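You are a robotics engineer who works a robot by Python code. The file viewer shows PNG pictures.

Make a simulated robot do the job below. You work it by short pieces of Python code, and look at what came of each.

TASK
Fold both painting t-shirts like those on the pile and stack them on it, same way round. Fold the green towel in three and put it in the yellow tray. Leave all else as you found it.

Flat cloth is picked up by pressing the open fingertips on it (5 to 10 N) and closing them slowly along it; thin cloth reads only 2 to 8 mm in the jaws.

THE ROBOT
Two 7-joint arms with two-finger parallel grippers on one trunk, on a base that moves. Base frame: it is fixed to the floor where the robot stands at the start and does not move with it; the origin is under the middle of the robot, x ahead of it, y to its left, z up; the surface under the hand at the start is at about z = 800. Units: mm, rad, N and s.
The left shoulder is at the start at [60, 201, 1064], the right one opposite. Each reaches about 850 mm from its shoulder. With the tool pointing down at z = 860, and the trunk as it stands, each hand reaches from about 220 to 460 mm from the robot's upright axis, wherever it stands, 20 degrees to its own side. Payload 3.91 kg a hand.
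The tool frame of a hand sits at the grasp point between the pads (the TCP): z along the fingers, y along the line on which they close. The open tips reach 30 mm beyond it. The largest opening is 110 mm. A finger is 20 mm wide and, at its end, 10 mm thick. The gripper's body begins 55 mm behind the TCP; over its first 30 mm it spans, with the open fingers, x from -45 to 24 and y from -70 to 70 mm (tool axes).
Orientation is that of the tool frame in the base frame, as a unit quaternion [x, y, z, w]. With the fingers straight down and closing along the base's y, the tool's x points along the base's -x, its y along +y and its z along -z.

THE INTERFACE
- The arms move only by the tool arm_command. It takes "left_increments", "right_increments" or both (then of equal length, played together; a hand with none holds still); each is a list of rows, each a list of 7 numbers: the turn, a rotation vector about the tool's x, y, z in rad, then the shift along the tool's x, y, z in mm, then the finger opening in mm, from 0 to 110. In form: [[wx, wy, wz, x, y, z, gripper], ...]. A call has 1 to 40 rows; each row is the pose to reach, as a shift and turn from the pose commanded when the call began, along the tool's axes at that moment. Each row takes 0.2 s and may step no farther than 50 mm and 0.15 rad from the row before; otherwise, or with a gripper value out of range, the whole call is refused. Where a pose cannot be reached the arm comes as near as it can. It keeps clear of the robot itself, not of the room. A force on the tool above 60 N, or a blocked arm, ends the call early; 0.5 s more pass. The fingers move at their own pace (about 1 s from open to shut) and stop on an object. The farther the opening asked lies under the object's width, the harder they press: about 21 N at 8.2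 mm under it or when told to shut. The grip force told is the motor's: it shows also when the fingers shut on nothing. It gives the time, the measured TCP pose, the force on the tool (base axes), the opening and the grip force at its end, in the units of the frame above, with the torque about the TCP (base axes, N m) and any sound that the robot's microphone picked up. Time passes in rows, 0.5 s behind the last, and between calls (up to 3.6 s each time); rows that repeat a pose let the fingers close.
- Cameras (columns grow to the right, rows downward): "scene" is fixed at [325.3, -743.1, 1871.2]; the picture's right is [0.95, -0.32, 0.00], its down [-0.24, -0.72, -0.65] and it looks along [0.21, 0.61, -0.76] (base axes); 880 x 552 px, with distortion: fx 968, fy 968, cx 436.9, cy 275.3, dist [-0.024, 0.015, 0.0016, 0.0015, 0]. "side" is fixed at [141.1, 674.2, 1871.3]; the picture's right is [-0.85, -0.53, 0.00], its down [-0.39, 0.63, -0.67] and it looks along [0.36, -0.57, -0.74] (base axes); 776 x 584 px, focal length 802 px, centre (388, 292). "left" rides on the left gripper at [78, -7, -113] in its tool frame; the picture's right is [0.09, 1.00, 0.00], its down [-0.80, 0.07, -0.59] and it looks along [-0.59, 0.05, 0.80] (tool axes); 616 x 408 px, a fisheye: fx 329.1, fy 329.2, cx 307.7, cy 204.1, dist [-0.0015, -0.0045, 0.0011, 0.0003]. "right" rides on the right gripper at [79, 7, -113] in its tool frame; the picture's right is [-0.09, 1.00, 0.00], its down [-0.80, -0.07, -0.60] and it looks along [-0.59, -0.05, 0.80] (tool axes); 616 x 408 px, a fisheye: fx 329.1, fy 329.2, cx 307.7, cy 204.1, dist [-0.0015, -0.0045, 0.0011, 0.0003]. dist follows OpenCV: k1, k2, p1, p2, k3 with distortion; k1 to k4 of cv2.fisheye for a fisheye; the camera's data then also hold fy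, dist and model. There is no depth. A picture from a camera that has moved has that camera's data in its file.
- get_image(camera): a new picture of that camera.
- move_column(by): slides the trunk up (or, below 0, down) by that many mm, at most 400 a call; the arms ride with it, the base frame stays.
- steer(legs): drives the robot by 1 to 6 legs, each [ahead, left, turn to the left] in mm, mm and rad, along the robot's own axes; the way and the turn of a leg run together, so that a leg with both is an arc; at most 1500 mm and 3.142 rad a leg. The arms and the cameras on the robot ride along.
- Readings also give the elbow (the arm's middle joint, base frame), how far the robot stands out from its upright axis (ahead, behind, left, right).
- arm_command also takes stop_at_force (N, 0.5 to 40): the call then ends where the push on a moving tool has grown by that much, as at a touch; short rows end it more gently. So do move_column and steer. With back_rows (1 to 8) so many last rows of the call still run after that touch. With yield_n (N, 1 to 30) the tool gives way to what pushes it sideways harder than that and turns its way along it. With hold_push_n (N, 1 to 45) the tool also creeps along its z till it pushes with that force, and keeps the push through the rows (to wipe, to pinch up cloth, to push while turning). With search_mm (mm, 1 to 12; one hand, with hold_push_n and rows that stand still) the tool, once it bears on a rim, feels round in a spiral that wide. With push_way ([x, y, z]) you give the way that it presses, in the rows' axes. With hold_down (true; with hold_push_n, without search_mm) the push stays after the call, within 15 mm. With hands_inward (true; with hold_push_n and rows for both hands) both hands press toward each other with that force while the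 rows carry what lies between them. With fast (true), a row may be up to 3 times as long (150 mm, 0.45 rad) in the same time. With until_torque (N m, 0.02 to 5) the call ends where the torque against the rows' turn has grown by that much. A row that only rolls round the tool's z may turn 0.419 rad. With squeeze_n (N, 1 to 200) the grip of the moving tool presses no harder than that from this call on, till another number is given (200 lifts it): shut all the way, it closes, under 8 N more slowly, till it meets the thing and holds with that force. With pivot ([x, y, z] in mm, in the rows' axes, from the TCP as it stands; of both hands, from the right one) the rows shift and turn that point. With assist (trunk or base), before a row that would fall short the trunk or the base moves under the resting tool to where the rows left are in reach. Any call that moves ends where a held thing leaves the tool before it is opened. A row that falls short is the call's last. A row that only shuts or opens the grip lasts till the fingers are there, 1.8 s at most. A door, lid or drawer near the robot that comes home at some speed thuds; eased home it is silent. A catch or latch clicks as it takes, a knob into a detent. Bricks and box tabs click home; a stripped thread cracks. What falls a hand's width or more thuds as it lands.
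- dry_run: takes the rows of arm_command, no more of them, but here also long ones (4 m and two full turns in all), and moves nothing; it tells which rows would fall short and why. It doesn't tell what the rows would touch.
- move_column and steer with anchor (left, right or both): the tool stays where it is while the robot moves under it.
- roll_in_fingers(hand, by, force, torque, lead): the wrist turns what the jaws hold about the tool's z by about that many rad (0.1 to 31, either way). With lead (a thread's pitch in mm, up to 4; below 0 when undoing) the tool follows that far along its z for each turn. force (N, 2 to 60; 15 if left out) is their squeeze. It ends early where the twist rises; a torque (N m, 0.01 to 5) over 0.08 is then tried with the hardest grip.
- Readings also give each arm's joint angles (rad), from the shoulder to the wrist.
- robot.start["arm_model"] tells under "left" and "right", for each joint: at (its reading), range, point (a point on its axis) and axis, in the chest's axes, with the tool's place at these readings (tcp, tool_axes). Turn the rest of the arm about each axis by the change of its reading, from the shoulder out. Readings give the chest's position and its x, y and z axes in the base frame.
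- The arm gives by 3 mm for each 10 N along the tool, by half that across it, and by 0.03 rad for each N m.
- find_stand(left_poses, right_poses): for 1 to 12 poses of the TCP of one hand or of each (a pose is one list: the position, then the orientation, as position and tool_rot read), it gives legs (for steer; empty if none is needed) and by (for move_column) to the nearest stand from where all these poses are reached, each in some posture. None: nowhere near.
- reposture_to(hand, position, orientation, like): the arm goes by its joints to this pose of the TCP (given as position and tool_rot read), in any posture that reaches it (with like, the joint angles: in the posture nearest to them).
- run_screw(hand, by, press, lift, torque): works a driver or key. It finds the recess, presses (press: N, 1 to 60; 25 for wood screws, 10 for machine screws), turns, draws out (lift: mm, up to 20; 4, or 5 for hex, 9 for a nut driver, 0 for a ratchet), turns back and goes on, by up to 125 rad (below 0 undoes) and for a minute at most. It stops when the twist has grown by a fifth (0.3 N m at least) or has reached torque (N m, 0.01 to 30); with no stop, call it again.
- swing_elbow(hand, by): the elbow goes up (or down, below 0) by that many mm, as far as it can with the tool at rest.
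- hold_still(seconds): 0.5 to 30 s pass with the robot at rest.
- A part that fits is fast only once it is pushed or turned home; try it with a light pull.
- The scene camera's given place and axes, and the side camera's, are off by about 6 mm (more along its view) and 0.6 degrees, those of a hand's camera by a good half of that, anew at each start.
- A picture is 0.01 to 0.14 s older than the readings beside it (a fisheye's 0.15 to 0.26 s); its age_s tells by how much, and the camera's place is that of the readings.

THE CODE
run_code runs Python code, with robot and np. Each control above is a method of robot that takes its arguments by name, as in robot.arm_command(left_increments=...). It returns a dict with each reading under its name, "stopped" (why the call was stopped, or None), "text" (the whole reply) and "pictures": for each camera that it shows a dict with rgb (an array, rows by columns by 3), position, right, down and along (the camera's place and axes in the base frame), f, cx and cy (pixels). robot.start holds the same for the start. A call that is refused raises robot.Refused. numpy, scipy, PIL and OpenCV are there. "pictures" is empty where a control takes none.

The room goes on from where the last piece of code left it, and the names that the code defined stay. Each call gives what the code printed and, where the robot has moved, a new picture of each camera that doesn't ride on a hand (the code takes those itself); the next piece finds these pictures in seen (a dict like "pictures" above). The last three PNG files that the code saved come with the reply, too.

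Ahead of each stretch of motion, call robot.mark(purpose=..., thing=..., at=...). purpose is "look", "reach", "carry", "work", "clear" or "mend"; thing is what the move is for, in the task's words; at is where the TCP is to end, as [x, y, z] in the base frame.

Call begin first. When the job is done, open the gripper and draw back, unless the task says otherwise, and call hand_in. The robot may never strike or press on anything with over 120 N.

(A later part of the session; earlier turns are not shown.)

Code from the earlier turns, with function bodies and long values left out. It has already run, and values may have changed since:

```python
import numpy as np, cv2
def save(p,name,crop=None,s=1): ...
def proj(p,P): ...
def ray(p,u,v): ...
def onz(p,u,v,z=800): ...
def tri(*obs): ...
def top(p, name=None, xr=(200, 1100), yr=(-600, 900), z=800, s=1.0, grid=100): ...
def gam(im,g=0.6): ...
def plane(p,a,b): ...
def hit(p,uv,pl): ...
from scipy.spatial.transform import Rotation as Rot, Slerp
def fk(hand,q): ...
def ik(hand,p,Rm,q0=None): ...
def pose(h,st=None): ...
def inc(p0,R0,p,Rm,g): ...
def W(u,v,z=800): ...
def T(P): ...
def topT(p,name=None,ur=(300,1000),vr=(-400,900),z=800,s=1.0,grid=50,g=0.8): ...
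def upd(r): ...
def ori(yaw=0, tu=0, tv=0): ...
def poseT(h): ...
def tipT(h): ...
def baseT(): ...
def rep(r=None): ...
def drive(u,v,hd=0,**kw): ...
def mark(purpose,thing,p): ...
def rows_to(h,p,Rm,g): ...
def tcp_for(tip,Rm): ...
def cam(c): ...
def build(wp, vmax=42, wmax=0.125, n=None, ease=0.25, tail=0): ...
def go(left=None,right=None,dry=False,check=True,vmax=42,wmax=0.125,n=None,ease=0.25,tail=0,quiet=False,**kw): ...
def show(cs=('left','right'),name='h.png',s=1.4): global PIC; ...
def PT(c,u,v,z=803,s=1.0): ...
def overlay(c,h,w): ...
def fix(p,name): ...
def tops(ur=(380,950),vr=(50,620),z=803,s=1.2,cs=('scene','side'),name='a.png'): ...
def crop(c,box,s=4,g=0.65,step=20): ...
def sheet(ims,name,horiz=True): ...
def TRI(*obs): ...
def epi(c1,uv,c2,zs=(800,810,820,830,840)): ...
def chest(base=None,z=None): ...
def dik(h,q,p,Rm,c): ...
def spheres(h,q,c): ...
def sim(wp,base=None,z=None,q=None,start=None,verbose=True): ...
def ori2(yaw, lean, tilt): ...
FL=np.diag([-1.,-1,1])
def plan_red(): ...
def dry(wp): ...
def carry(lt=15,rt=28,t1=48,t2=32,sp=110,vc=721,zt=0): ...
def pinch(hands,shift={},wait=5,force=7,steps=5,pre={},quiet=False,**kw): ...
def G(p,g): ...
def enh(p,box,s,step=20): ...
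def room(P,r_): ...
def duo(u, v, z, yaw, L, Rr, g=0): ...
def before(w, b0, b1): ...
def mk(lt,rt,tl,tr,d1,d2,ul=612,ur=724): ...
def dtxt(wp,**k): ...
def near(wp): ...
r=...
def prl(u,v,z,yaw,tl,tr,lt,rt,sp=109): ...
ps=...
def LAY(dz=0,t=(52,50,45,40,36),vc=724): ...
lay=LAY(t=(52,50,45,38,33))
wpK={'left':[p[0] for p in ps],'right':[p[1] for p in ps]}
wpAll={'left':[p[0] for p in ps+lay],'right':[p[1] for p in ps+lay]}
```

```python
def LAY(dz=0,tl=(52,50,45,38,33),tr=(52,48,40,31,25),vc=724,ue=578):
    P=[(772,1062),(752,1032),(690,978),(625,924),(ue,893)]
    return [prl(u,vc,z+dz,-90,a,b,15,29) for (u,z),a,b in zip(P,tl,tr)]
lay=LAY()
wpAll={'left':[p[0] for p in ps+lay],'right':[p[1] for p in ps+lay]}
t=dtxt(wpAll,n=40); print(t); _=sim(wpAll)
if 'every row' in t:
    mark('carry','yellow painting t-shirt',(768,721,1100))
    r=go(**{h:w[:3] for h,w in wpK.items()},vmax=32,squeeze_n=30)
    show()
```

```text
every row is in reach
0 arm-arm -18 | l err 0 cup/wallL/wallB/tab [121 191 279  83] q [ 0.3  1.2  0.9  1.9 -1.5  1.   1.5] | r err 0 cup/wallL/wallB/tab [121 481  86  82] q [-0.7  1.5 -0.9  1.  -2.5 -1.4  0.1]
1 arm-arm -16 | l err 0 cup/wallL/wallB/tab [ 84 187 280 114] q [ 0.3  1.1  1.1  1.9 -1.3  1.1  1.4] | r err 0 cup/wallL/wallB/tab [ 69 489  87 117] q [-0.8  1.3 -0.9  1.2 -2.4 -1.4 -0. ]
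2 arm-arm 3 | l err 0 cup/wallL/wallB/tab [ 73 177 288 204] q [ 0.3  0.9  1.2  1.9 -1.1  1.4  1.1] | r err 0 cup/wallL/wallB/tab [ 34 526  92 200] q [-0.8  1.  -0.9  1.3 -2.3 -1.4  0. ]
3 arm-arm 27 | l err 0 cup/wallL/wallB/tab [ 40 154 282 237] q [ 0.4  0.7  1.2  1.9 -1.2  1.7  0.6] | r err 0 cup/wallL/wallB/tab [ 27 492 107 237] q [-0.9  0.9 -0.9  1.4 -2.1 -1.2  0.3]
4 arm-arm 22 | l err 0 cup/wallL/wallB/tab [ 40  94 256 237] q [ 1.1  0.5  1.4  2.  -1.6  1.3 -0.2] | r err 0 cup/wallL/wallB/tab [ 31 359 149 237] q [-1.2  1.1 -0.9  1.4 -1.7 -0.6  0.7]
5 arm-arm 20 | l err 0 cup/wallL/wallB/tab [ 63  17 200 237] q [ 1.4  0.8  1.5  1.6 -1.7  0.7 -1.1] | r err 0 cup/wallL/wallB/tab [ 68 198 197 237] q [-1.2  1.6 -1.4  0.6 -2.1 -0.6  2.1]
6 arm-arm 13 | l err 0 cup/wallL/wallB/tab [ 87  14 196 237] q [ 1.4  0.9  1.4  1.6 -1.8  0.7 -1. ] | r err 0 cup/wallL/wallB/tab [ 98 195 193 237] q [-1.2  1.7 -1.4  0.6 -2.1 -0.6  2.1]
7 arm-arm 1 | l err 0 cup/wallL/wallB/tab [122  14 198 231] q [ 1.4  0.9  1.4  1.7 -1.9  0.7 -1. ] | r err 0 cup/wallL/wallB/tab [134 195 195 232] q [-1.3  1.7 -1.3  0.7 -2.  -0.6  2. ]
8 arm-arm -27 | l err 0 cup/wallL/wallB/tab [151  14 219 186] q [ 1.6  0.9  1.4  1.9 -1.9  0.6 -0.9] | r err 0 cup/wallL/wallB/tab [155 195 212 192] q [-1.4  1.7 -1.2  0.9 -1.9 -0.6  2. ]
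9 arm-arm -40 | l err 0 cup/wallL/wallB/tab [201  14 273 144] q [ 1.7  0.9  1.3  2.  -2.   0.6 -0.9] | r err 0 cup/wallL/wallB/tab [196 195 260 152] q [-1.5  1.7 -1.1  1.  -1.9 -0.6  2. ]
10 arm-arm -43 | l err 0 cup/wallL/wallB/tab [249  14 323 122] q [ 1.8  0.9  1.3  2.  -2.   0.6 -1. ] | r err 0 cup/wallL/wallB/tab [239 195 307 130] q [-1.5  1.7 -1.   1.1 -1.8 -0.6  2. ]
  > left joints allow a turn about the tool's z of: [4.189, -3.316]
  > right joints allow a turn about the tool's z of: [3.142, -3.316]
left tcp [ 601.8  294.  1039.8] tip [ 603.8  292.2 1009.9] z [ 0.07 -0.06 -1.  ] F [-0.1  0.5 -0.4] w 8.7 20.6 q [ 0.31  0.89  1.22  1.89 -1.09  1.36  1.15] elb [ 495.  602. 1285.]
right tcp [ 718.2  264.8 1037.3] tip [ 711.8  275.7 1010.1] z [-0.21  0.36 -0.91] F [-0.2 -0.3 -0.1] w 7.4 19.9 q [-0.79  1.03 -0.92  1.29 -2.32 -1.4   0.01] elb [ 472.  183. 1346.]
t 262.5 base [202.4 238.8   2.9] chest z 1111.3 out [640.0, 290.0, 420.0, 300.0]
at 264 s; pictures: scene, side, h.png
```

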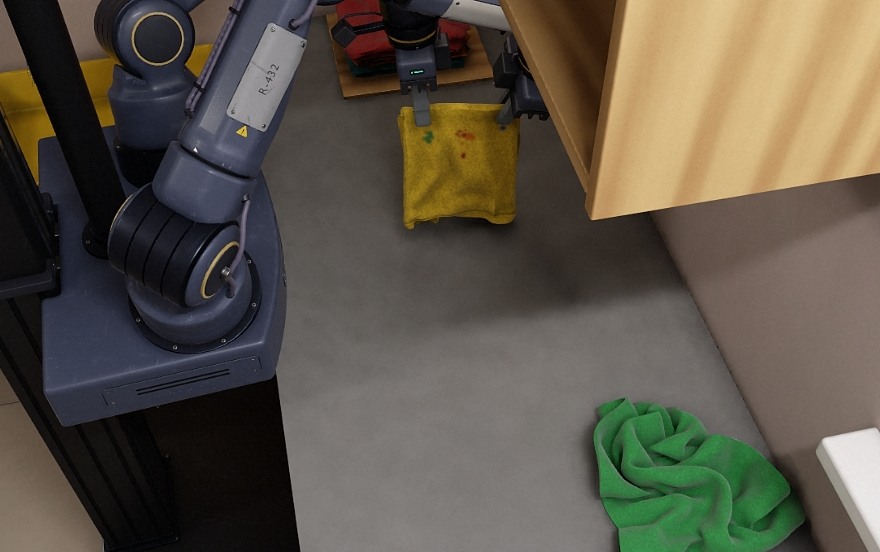

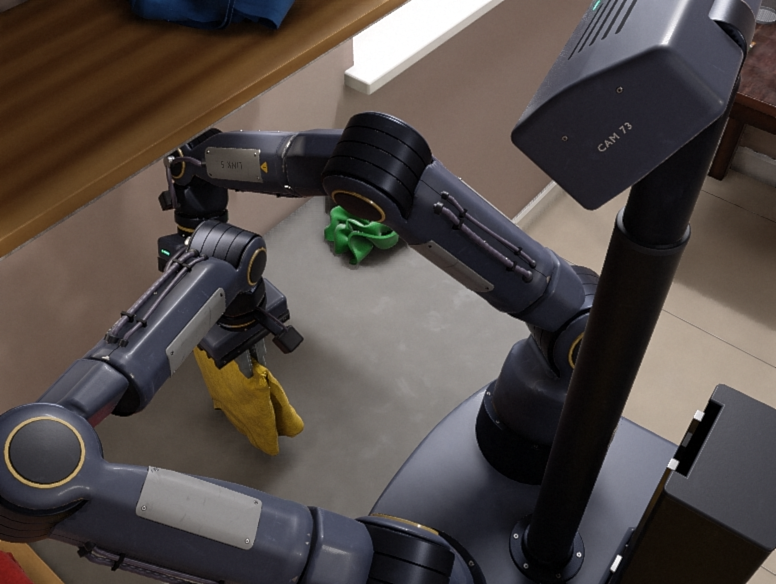

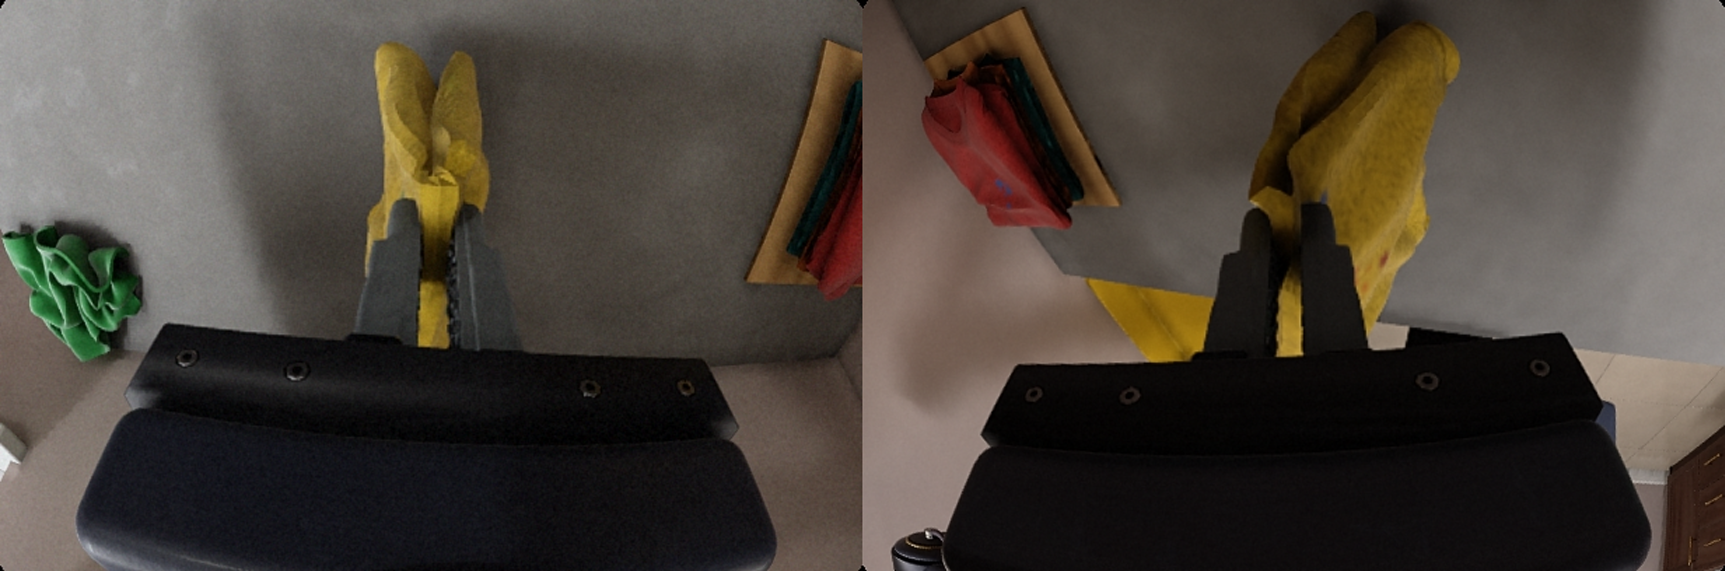

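```python
for z in (800,810,820,830): print(z,PT('scene',410,228,z),PT('scene',505,224,z),PT('side',275,454,z),PT('side',298,435,z),PT('right',1367-862,12,z,1.4),PT('left',385,43,z,1.4),PT('left',460,52,z,1.4))
sheet([enh(PIC['scene'],(320,0,520,110),4.5),enh(PIC['right'],(20,0,200,180),3)],'a.png')
```

```text
800 [582.9 287.8 800. ] [725.2 264.7 800. ] [593.9 288.4 800. ] [589.4 241.7 800. ] [723.8 285.7 800. ] [574.9 244.  800. ] [584.7 298.7 800. ]
810 [581.3 278.6 810. ] [722.2 255.8 810. ] [589. 292. 810.] [584.5 245.8 810. ] [726.7 283.4 810. ] [573.2 245.7 810. ] [582.7 298.9 810. ]
820 [579.6 269.4 820. ] [719.3 246.8 820. ] [584.  295.7 820. ] [579.5 250.  820. ] [729.6 281.1 820. ] [571.4 247.5 820. ] [580.7 299.1 820. ]
830 [578.  260.3 830. ] [716.3 237.9 830. ] [579.  299.4 830. ] [574.6 254.1 830. ] [732.6 278.8 830. ] [569.7 249.3 830. ] [578.7 299.3 830. ]
at 264 s; pictures: a.png
```

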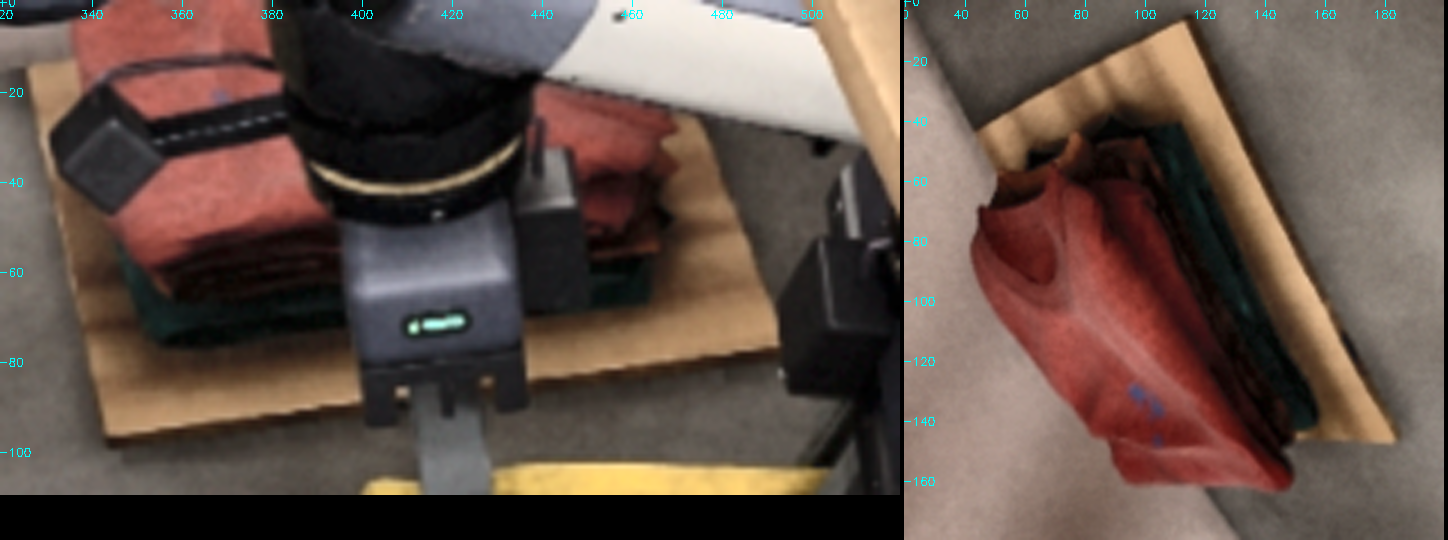

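```python
print(TRI(('right',98,132),('scene',369,21)), TRI(('right',71,56),('scene',469,28)), TRI(('right',148,162),('scene',352,56)))
r=go(**{h:w[3:] for h,w in wpK.items()},vmax=32)
show()
```

```text
(array([607., 771., 840.]), np.float64(2.0)) (array([768., 677., 861.]), np.float64(0.2)) (array([555., 639., 865.]), np.float64(0.5))
  > left joints allow a turn about the tool's z of: [1.92, -4.538]
  > right joints allow a turn about the tool's z of: [0.873, -5.236]
left tcp [ 746.   767.7 1116.4] tip [ 768.8  775.4 1098.6] z [ 0.76  0.26 -0.59] F [-0.3 -0.2  0.1] w 8.1 19.9 q [ 1.4   0.81  1.51  1.62 -1.7   0.74 -1.07] elb [ 279.  750. 1246.]
right tcp [ 746.9  652.4 1115.4] tip [ 767.6  666.8 1099.2] z [ 0.69  0.48 -0.54] F [-0.   0.4  0. ] w 7.4 19.8 q [-1.25  1.62 -1.41  0.62 -2.07 -0.65  2.07] elb [ 364.  351. 1205.]
t 270.0 base [202.4 238.8   2.9] chest z 1111.1 out [600.0, 290.0, 580.0, 290.0]
at 271 s; pictures: scene, side, h.png
```

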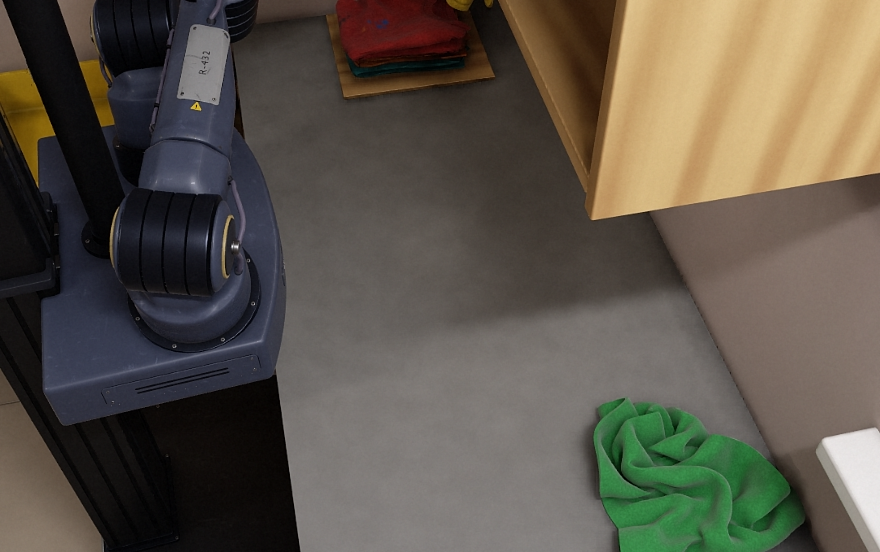

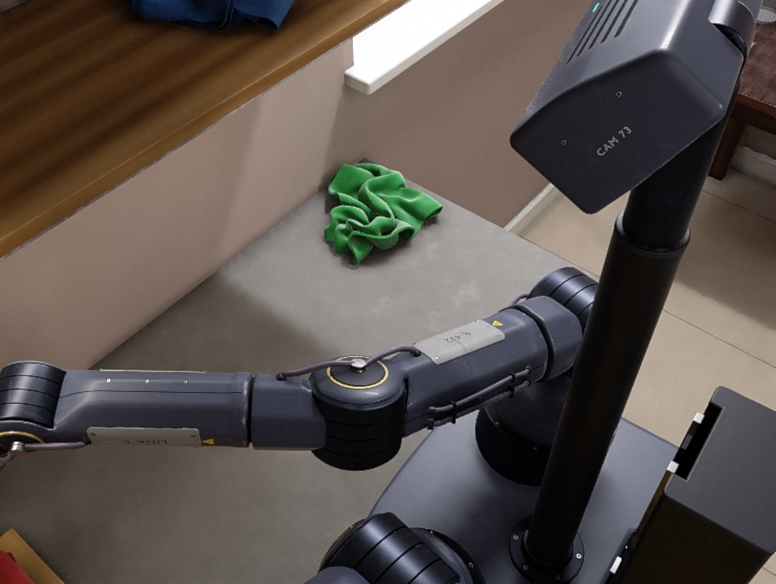

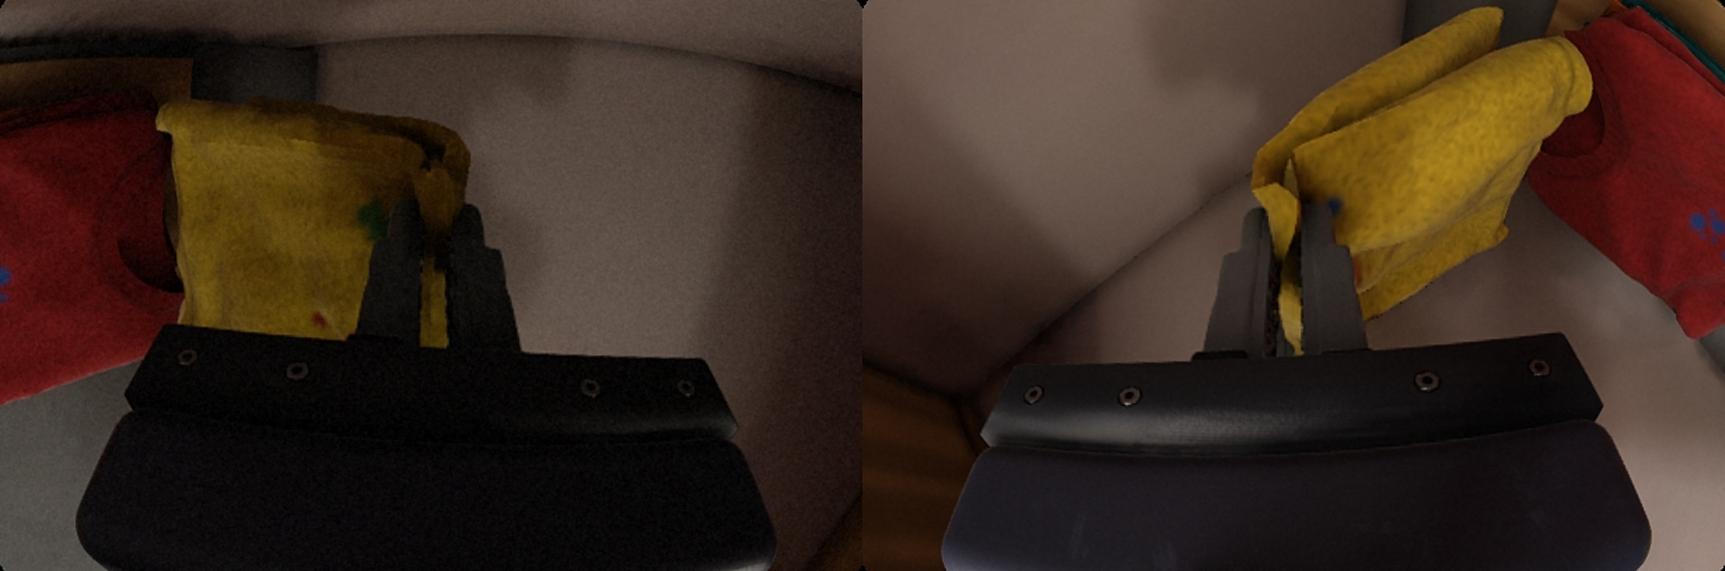

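```python
sheet([enh(PIC['scene'],(320,0,520,110),4.5),enh(PIC['right'],(400,0,616,260),2.5)],'a.png')
sheet([topT(PIC['left'],None,(520,860),(590,870),858,2,g=0.55),topT(PIC['right'],None,(520,860),(590,870),858,2,g=0.6),topT(PIC['scene'],None,(520,860),(590,870),858,2,g=0.6)],'b.png')
print(TRI(('right',(1570-862)/1.4,42/1.4),('scene',455,8)),TRI(('right',(1497-862)/1.4,10/1.4),('scene',489,7)))
```

```text
(array([743., 649., 927.]), np.float64(8.6)) (array([801., 666., 908.]), np.float64(2.4))
at 271 s; pictures: a.png, b.png
```

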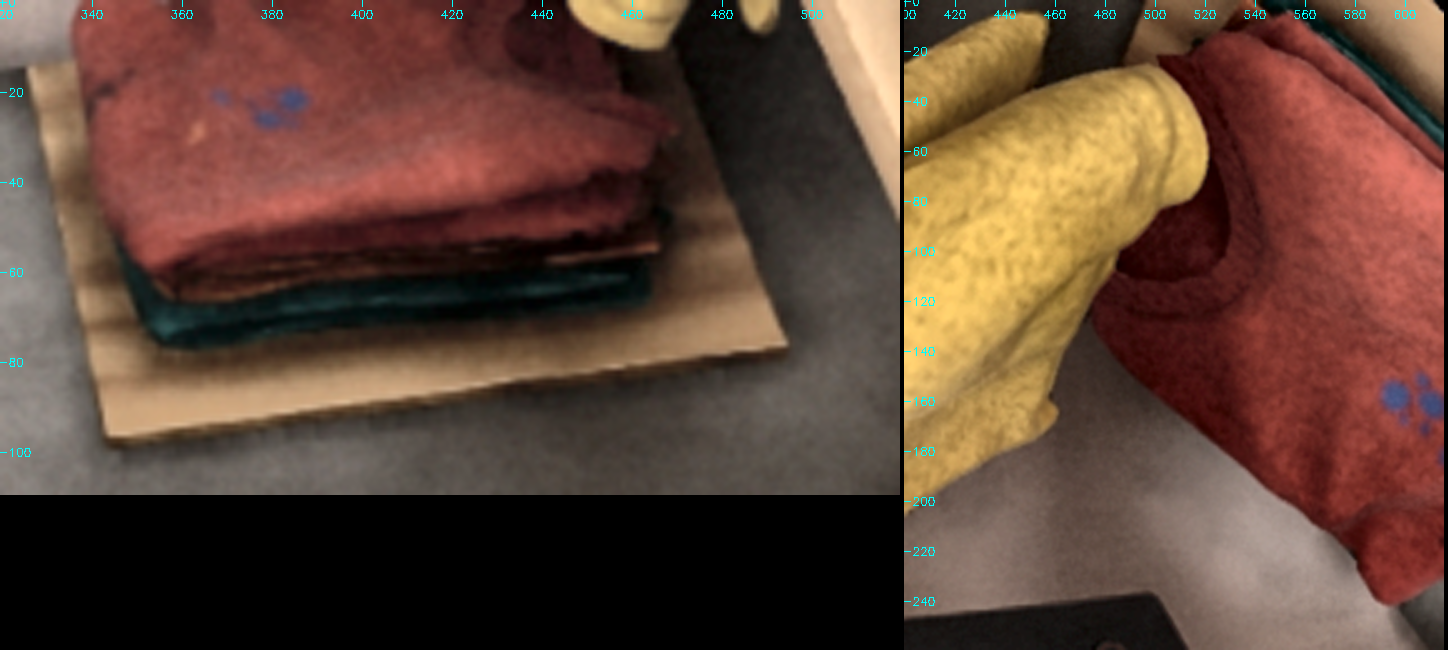

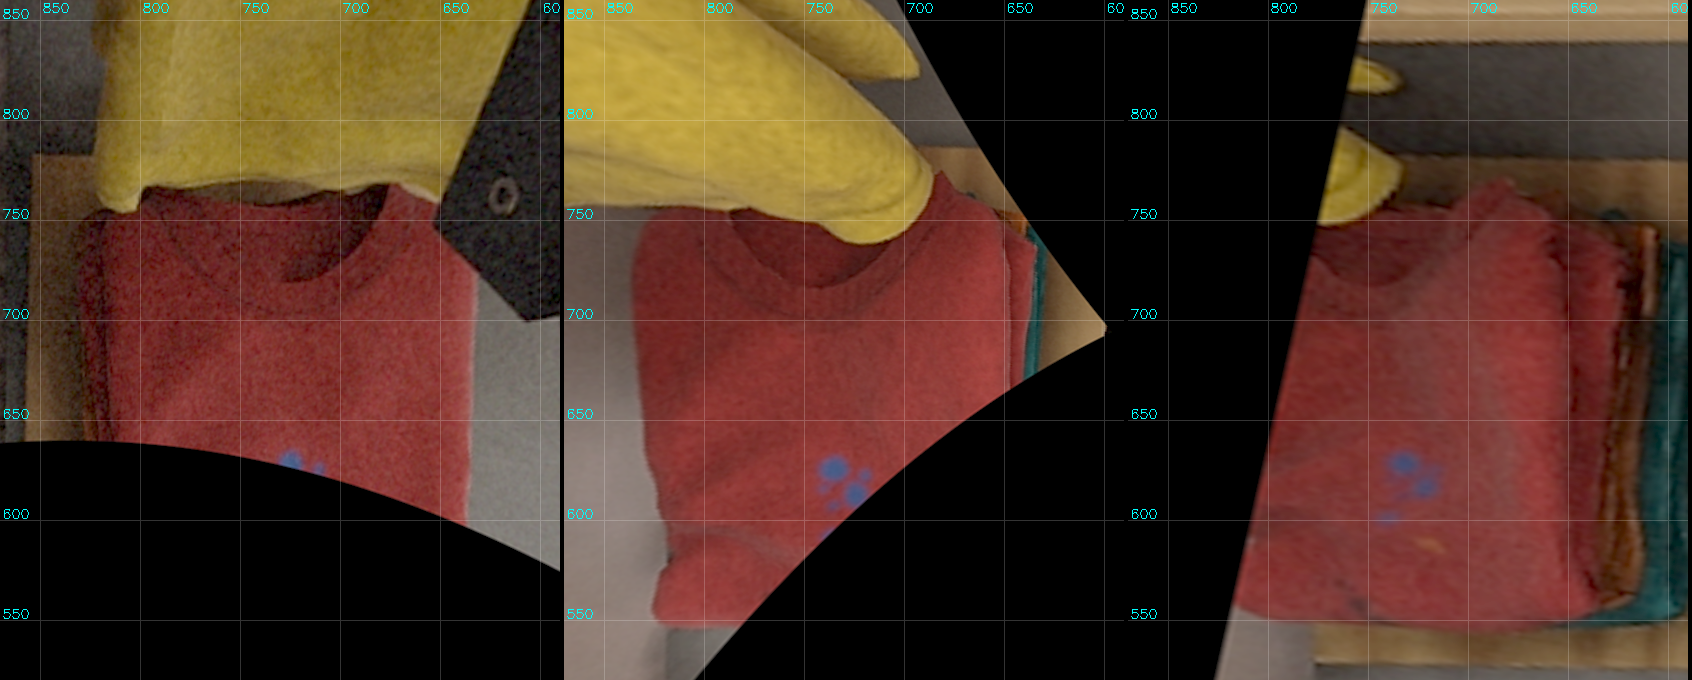

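```python
P=[(784,1075,52,52),(784,1050,52,52),(755,1038,51,49),(726,1008,48,45),(682,963,44,39),(628,918,38,31),(584,891,33,25),(583,884,33,25)]
lay=[prl(u,724,z,-90,a,b,15,29) for u,z,a,b in P]
wpL={'left':[p[0] for p in lay],'right':[p[1] for p in lay]}
_=sim(wpL); t=dtxt(wpL,vmax=20); print(t)
if 'every row' in t:
    mark('carry','yellow painting t-shirt',(583,724,884))
    r=go(**wpL,vmax=20)
    show()
    sheet([enh(PIC['scene'],(320,0,520,110),4.5)],'a.png')
```

```text
0 arm-arm 21 | l err 0 cup/wallL/wallB/tab [ 84  14 184 236] q [ 1.3  0.9  1.4  1.6 -1.8  0.7 -1. ] | r err 0 cup/wallL/wallB/tab [ 95 195 181 237] q [-1.2  1.7 -1.4  0.5 -2.1 -0.6  2.1]
1 arm-arm 21 | l err 0 cup/wallL/wallB/tab [109  14 184 236] q [ 1.3  0.9  1.4  1.6 -1.9  0.7 -1. ] | r err 0 cup/wallL/wallB/tab [122 195 181 237] q [-1.2  1.7 -1.4  0.6 -2.1 -0.6  2.1]
2 arm-arm 1 | l err 0 cup/wallL/wallB/tab [132  14 188 235] q [ 1.4  0.9  1.4  1.7 -1.9  0.7 -1. ] | r err 0 cup/wallL/wallB/tab [144 195 184 236] q [-1.3  1.7 -1.3  0.7 -2.  -0.6  2. ]
3 arm-arm -15 | l err 0 cup/wallL/wallB/tab [145  14 215 211] q [ 1.5  0.9  1.4  1.8 -1.9  0.7 -1. ] | r err 0 cup/wallL/wallB/tab [150 195 208 213] q [-1.3  1.7 -1.3  0.8 -2.  -0.6  2. ]
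4 arm-arm -32 | l err 0 cup/wallL/wallB/tab [172  14 240 173] q [ 1.6  0.9  1.4  1.9 -2.   0.7 -0.9] | r err 0 cup/wallL/wallB/tab [173 195 231 178] q [-1.4  1.7 -1.2  0.9 -1.9 -0.6  2. ]
5 arm-arm -42 | l err 0 cup/wallL/wallB/tab [214  14 278 138] q [ 1.7  0.9  1.3  2.  -2.   0.7 -0.9] | r err 0 cup/wallL/wallB/tab [208 195 265 146] q [-1.5  1.7 -1.1  1.  -1.9 -0.6  2. ]
6 arm-arm -44 | l err 0 cup/wallL/wallB/tab [253  14 319 120] q [ 1.8  0.9  1.3  2.  -2.   0.7 -1. ] | r err 0 cup/wallL/wallB/tab [243 195 304 128] q [-1.5  1.7 -1.   1.1 -1.8 -0.6  2. ]
7 arm-arm -47 | l err 0 cup/wallL/wallB/tab [276  14 350 113] q [ 1.8  0.9  1.3  2.  -2.   0.7 -1. ] | r err 0 cup/wallL/wallB/tab [265 195 332 121] q [-1.5  1.7 -1.   1.1 -1.8 -0.6  2. ]
left hand would fall short: row 10 (row 10: the arm would meet the other arm; short by 11.0 mm and 0.017 rad; another posture of the arm reaches the last pose; with assist the robot looks for a place from which the rows are in reach)
at 271 s; pictures: scene, side
```

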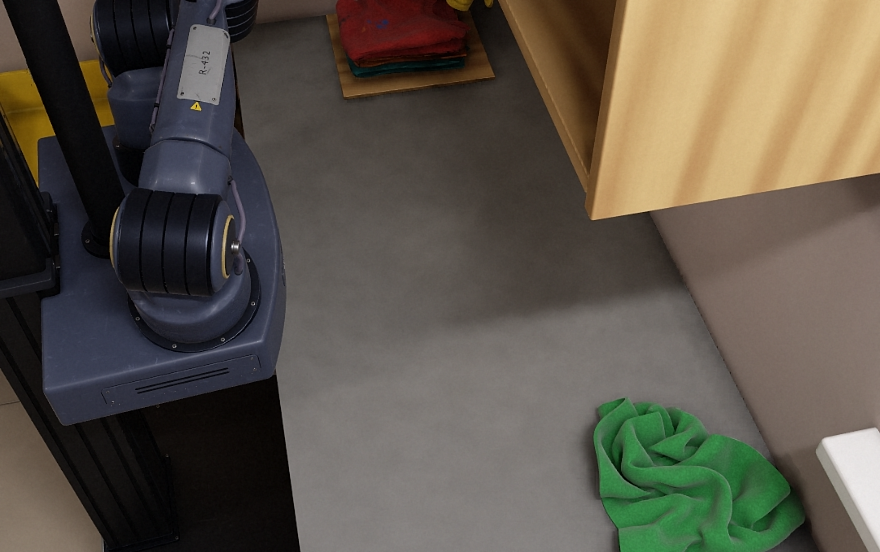

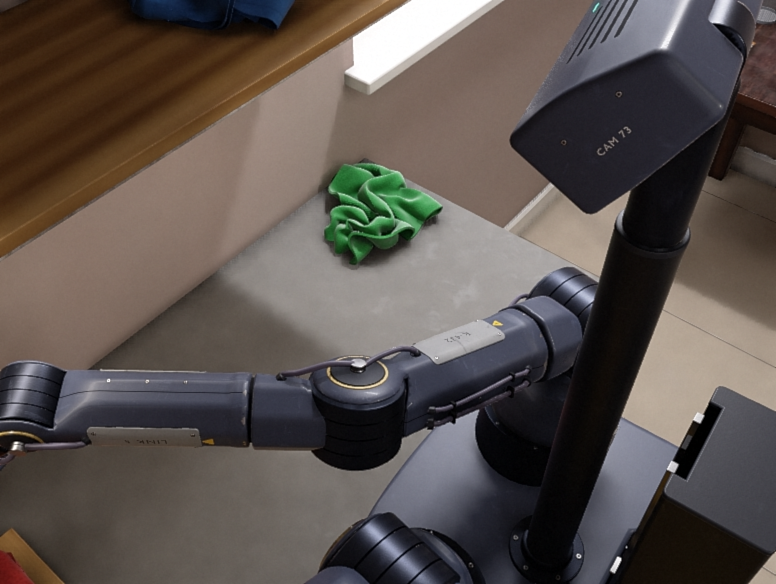

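```python
best=None
for rt,trs in [(32,(52,52,49,45,39,31,25,25)),(29,(52,52,51,48,44,38,31,30)),(31,(52,52,50,47,42,35,28,28)),(34,(52,52,49,45,39,31,25,25)),(32,(50,48,45,41,35,28,22,22))]:
    lay=[prl(u,724,z,-90,a,b,15,29+(rt-29)*min(1,(i+1)/3)) for i,((u,z,a,_),b) in enumerate(zip(P,trs))]
    w={'left':[p[0] for p in lay],'right':[p[1] for p in lay]}
    t=dtxt(w,vmax=20); print(rt,trs,t[:120])
    if 'every row' in t and best is None: best=w
wpL=best
if best:
    mark('carry','yellow painting t-shirt',(583,724,884))
    r=go(**wpL,vmax=20)
    show()
    sheet([enh(PIC['scene'],(320,0,520,110),4.5)],'a.png')
```

```text
32 (52, 52, 49, 45, 39, 31, 25, 25) every row is in reach
29 (52, 52, 51, 48, 44, 38, 31, 30) left hand would fall short: row 9 (row 9: the arm would meet the other arm; short by 11.0 mm and 0.017 rad; another post
31 (52, 52, 50, 47, 42, 35, 28, 28) every row is in reach
34 (52, 52, 49, 45, 39, 31, 25, 25) every row is in reach
32 (50, 48, 45, 41, 35, 28, 22, 22) left hand would fall short: row 17 (row 17: the arm would meet the other arm; short by 11.0 mm and 0.017 rad; another po
  > left joints allow a turn about the tool's z of: [3.142, -4.712]
  > right joints allow a turn about the tool's z of: [0.0, -5.411]
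left tcp [567.2 771.3 908.6] tip [583.  779.  884.3] z [ 0.53  0.26 -0.81] F [ 0.2 -0.2  0.8] w 7.8 19.1 q [ 1.78  0.93  1.29  2.03 -2.    0.66 -0.98] elb [ 180.  756. 1212.]
right tcp [572.5 654.2 906.3] tip [583.3 670.  883.3] z [ 0.36  0.53 -0.77] F [ 0.5 -0.1  0.8] w 7.4 19.3 q [-1.45  1.59 -0.76  1.11 -1.96 -0.39  1.89] elb [ 300.  359. 1220.]
t 275.7 base [202.4 238.8   2.9] chest z 1111.2 out [420.0, 290.0, 590.0, 290.0]
at 276 s; pictures: scene, side, h.png, a.png
```

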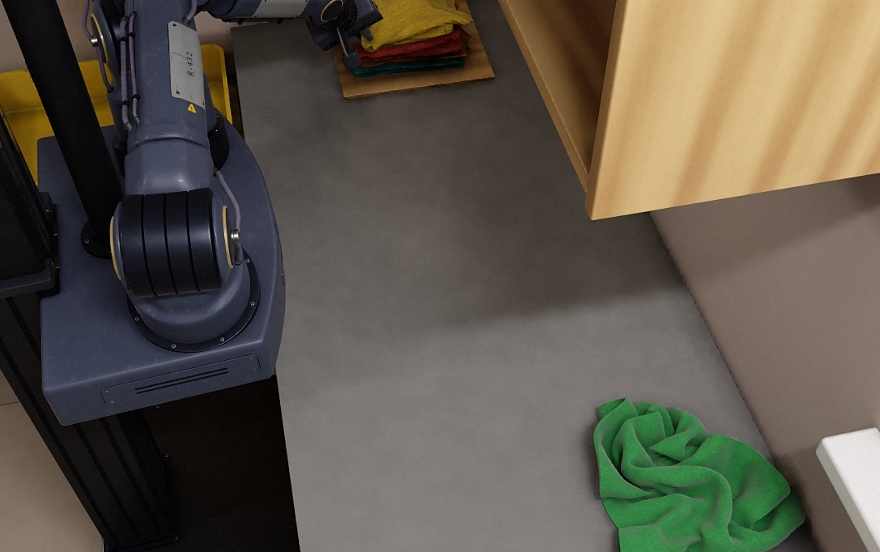

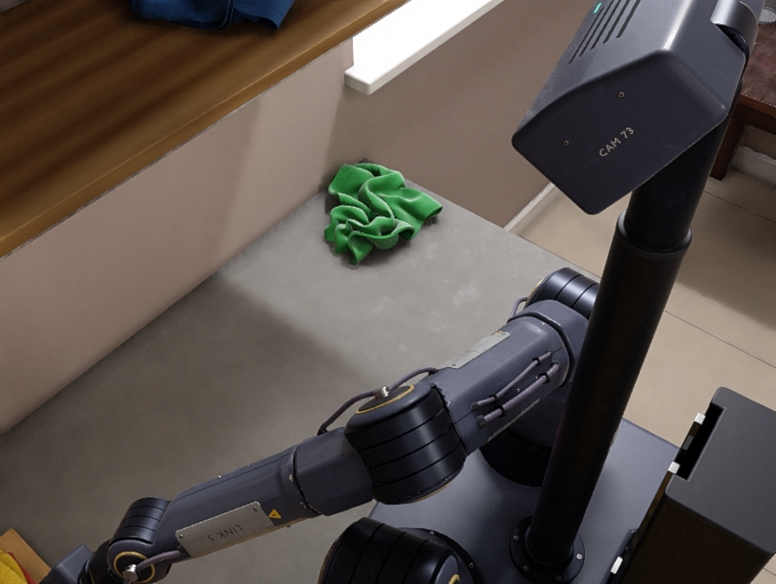

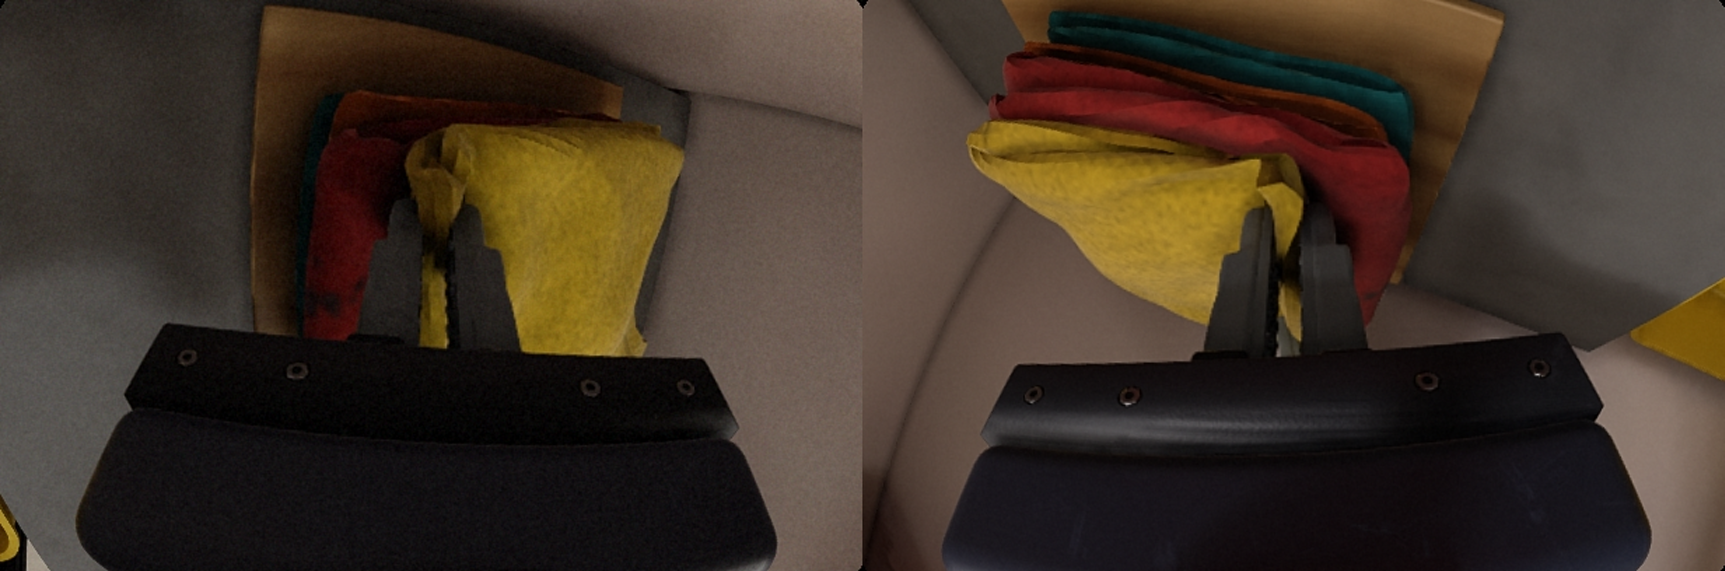

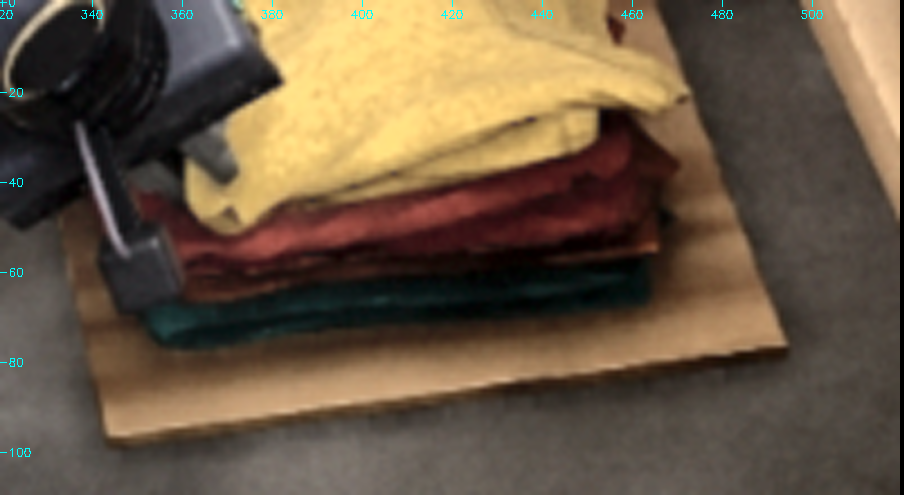

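```python
def avg(c,n=6):
    ps_=[robot.get_image(camera=c)['pictures'][c] for _ in range(n)]
    p=dict(PIC[c]); p['rgb']=np.mean([q['rgb'] for q in ps_],0).astype(np.uint8); return p
scA=avg('scene'); sdA=avg('side')
sheet([enh(scA,(580,385,820,552),5)],'a.png'); sheet([enh(sdA,(310,150,455,275),8)],'b.png')
sheet([topT(scA,None,(660,980),(-380,-30),815,2.4),topT(sdA,None,(660,980),(-380,-30),815,2.4)],'c.png')
```

```text
at 276 s; pictures: a.png, b.png, c.png
```

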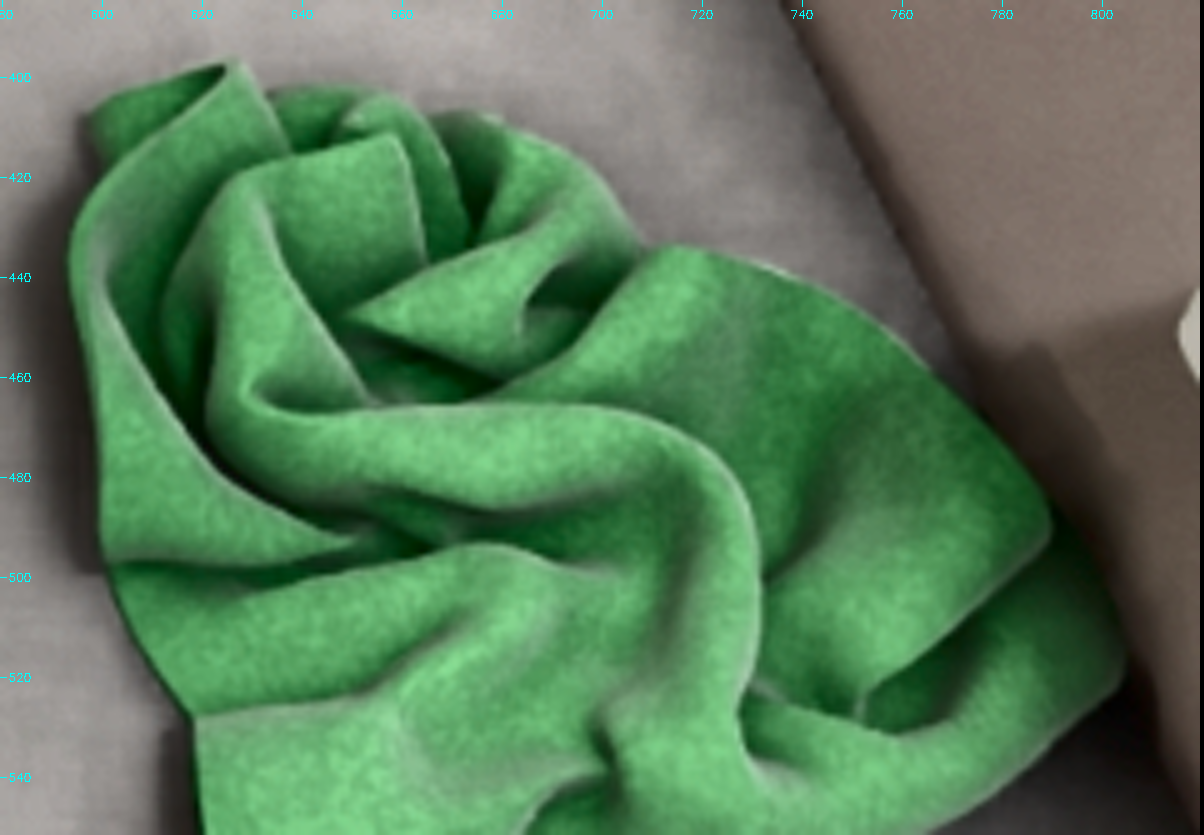

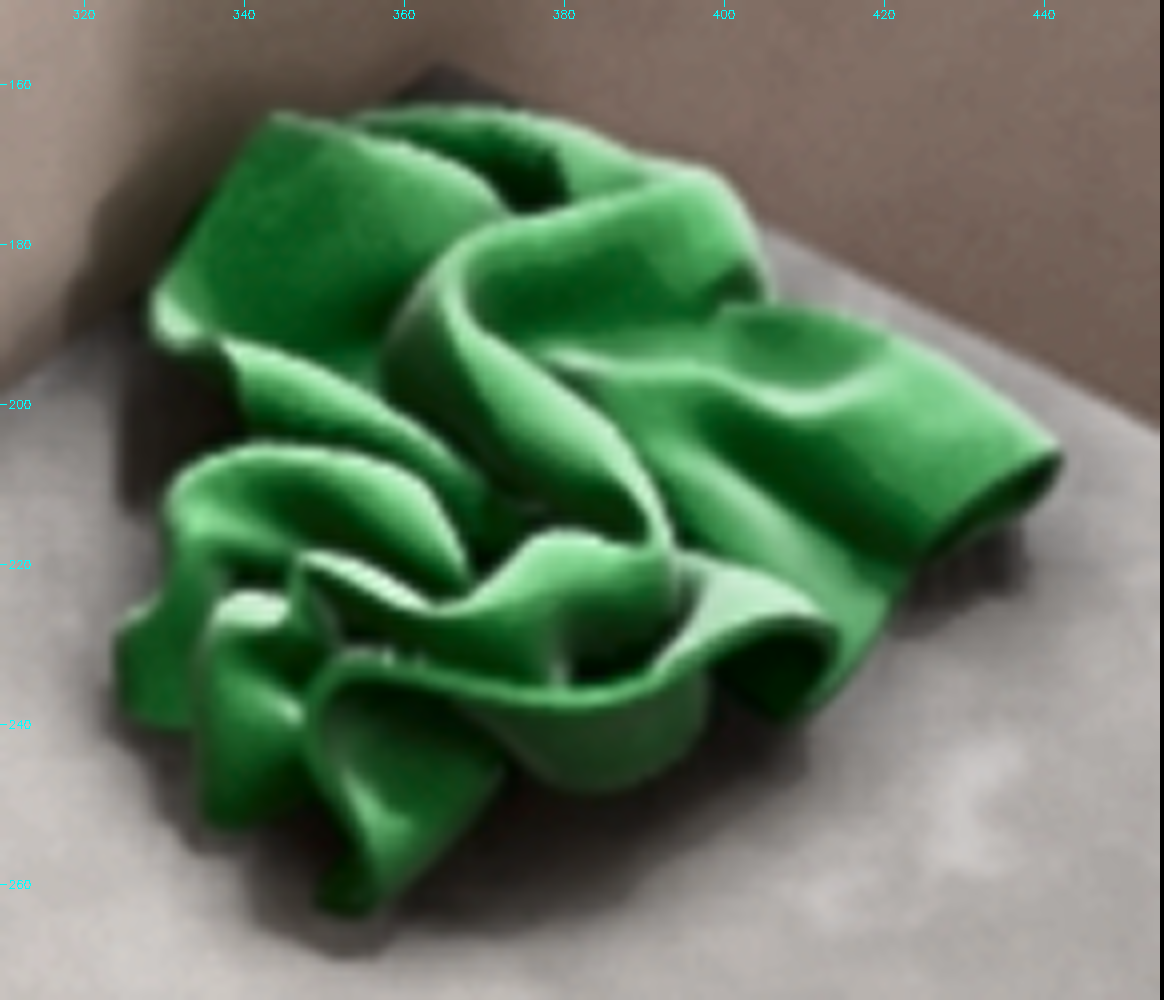

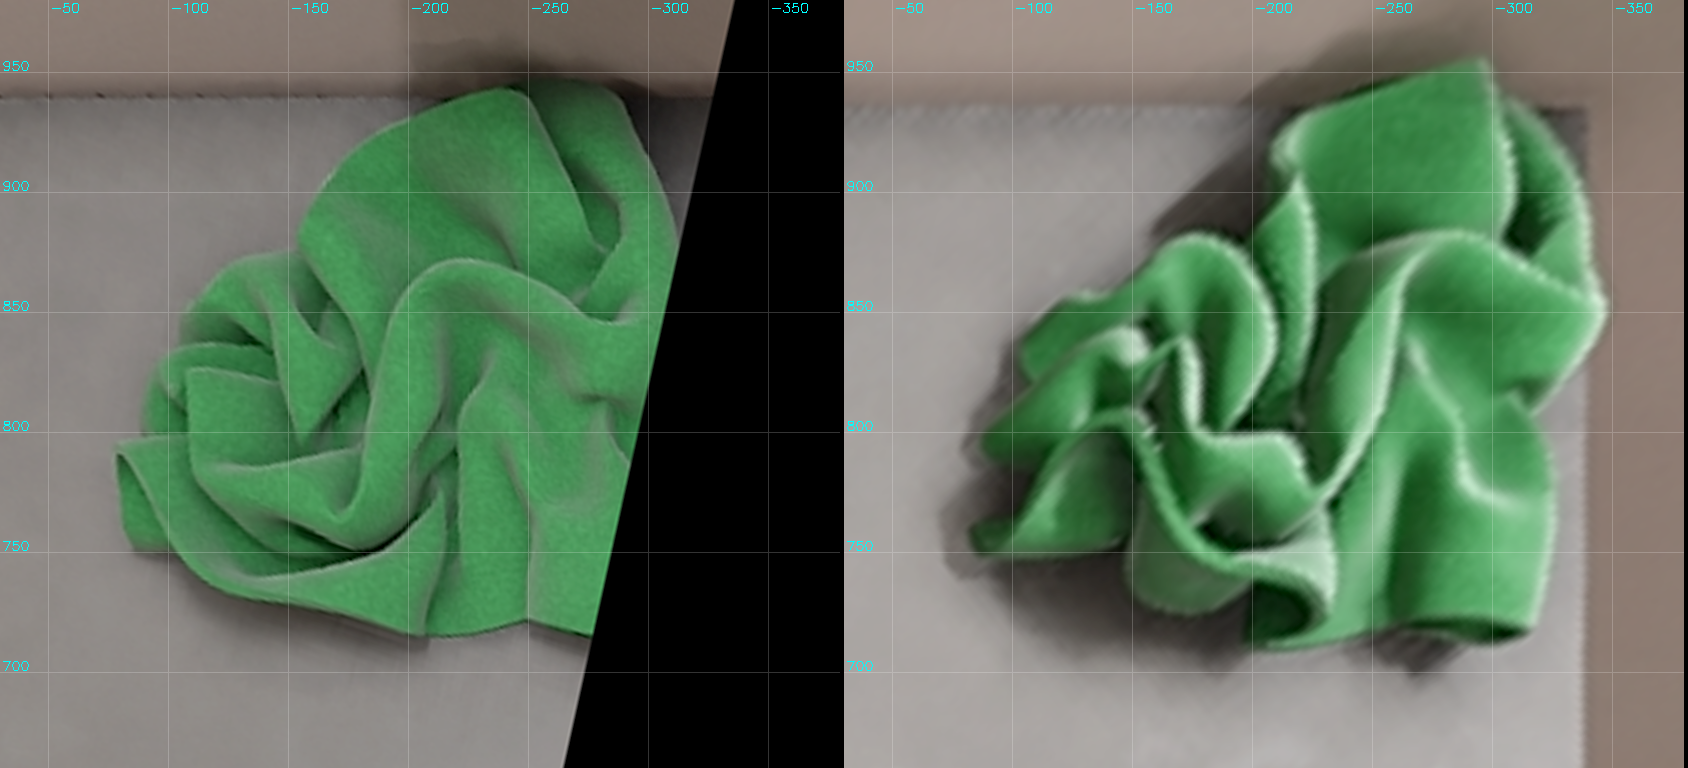

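```python
RLl=ori2(-90,15,33); RRr=ori2(-90,32,25)@FL
rel={'left':[((583,779,884),RLl,18),((574,779,888),RLl,26),((553,777,905),RLl,30)],
     'right':[((583,670,883),RRr,18),((574,668,887),RRr,26),((556,658,904),RRr,30)]}
out={'left':[((545,772,925),ori2(-88,15,30),34),((540,720,975),ori2(-70,10,22),40),((560,560,1000),ori2(-35,0,10),44)],
     'right':[((560,590,935),ori2(-85,26,18)@FL,34),((585,420,960),ori2(-95,12,8)@FL,40),((590,180,980),ori2(-130,0,5)@FL,44)]}
wp={h:rel[h]+out[h] for h in rel}
print(dtxt(rel,vmax=10,n=7)); print(dtxt(wp,vmax=36)); _=sim(wp)
```

```text
every row is in reach
every row is in reach
0 arm-arm -7 | l err 0 cup/wallL/wallB/tab [281  13 351 113] q [ 1.8  0.9  1.3  2.  -2.   0.7 -1. ] | r err 0 cup/wallL/wallB/tab [268 197 332 118] q [-1.4  1.6 -0.8  1.1 -2.  -0.4  1.9]
1 arm-arm -7 | l err 0 cup/wallL/wallB/tab [282  13 352 113] q [ 1.8  0.9  1.3  2.  -2.   0.7 -1. ] | r err 0 cup/wallL/wallB/tab [268 197 333 118] q [-1.5  1.6 -0.8  1.1 -2.  -0.4  1.9]
2 arm-arm -2 | l err 0 cup/wallL/wallB/tab [279  13 362 119] q [ 1.9  0.8  1.3  2.1 -1.9  0.6 -1. ] | r err 0 cup/wallL/wallB/tab [266 200 343 124] q [-1.5  1.5 -0.7  1.2 -1.9 -0.4  1.9]
3 arm-arm 9 | l err 0 cup/wallL/wallB/tab [255  16 381 137] q [ 1.9  0.8  1.4  2.1 -1.8  0.7 -1. ] | r err 0 cup/wallL/wallB/tab [207 217 340 144] q [-1.5  1.3 -0.7  1.4 -2.  -0.6  1.7]
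4 arm-arm 71 | l err 0 cup/wallL/wallB/tab [177  31 364 166] q [ 1.8  0.6  1.5  2.1 -1.5  0.9 -0.8] | r err 0 cup/wallL/wallB/tab [143 287 302 189] q [-1.5  1.2 -1.   1.7 -2.2 -0.8  1.9]
5 arm-arm 138 | l err 0 cup/wallL/wallB/tab [107  82 333 228] q [ 1.2  0.5  1.4  2.1 -1.1  1.2  0. ] | r err 0 cup/wallL/wallB/tab [110 426 292 230] q [-1.4  1.1 -1.3  2.  -2.4 -1.   2.1]
at 276 s; pictures: scene, side
```

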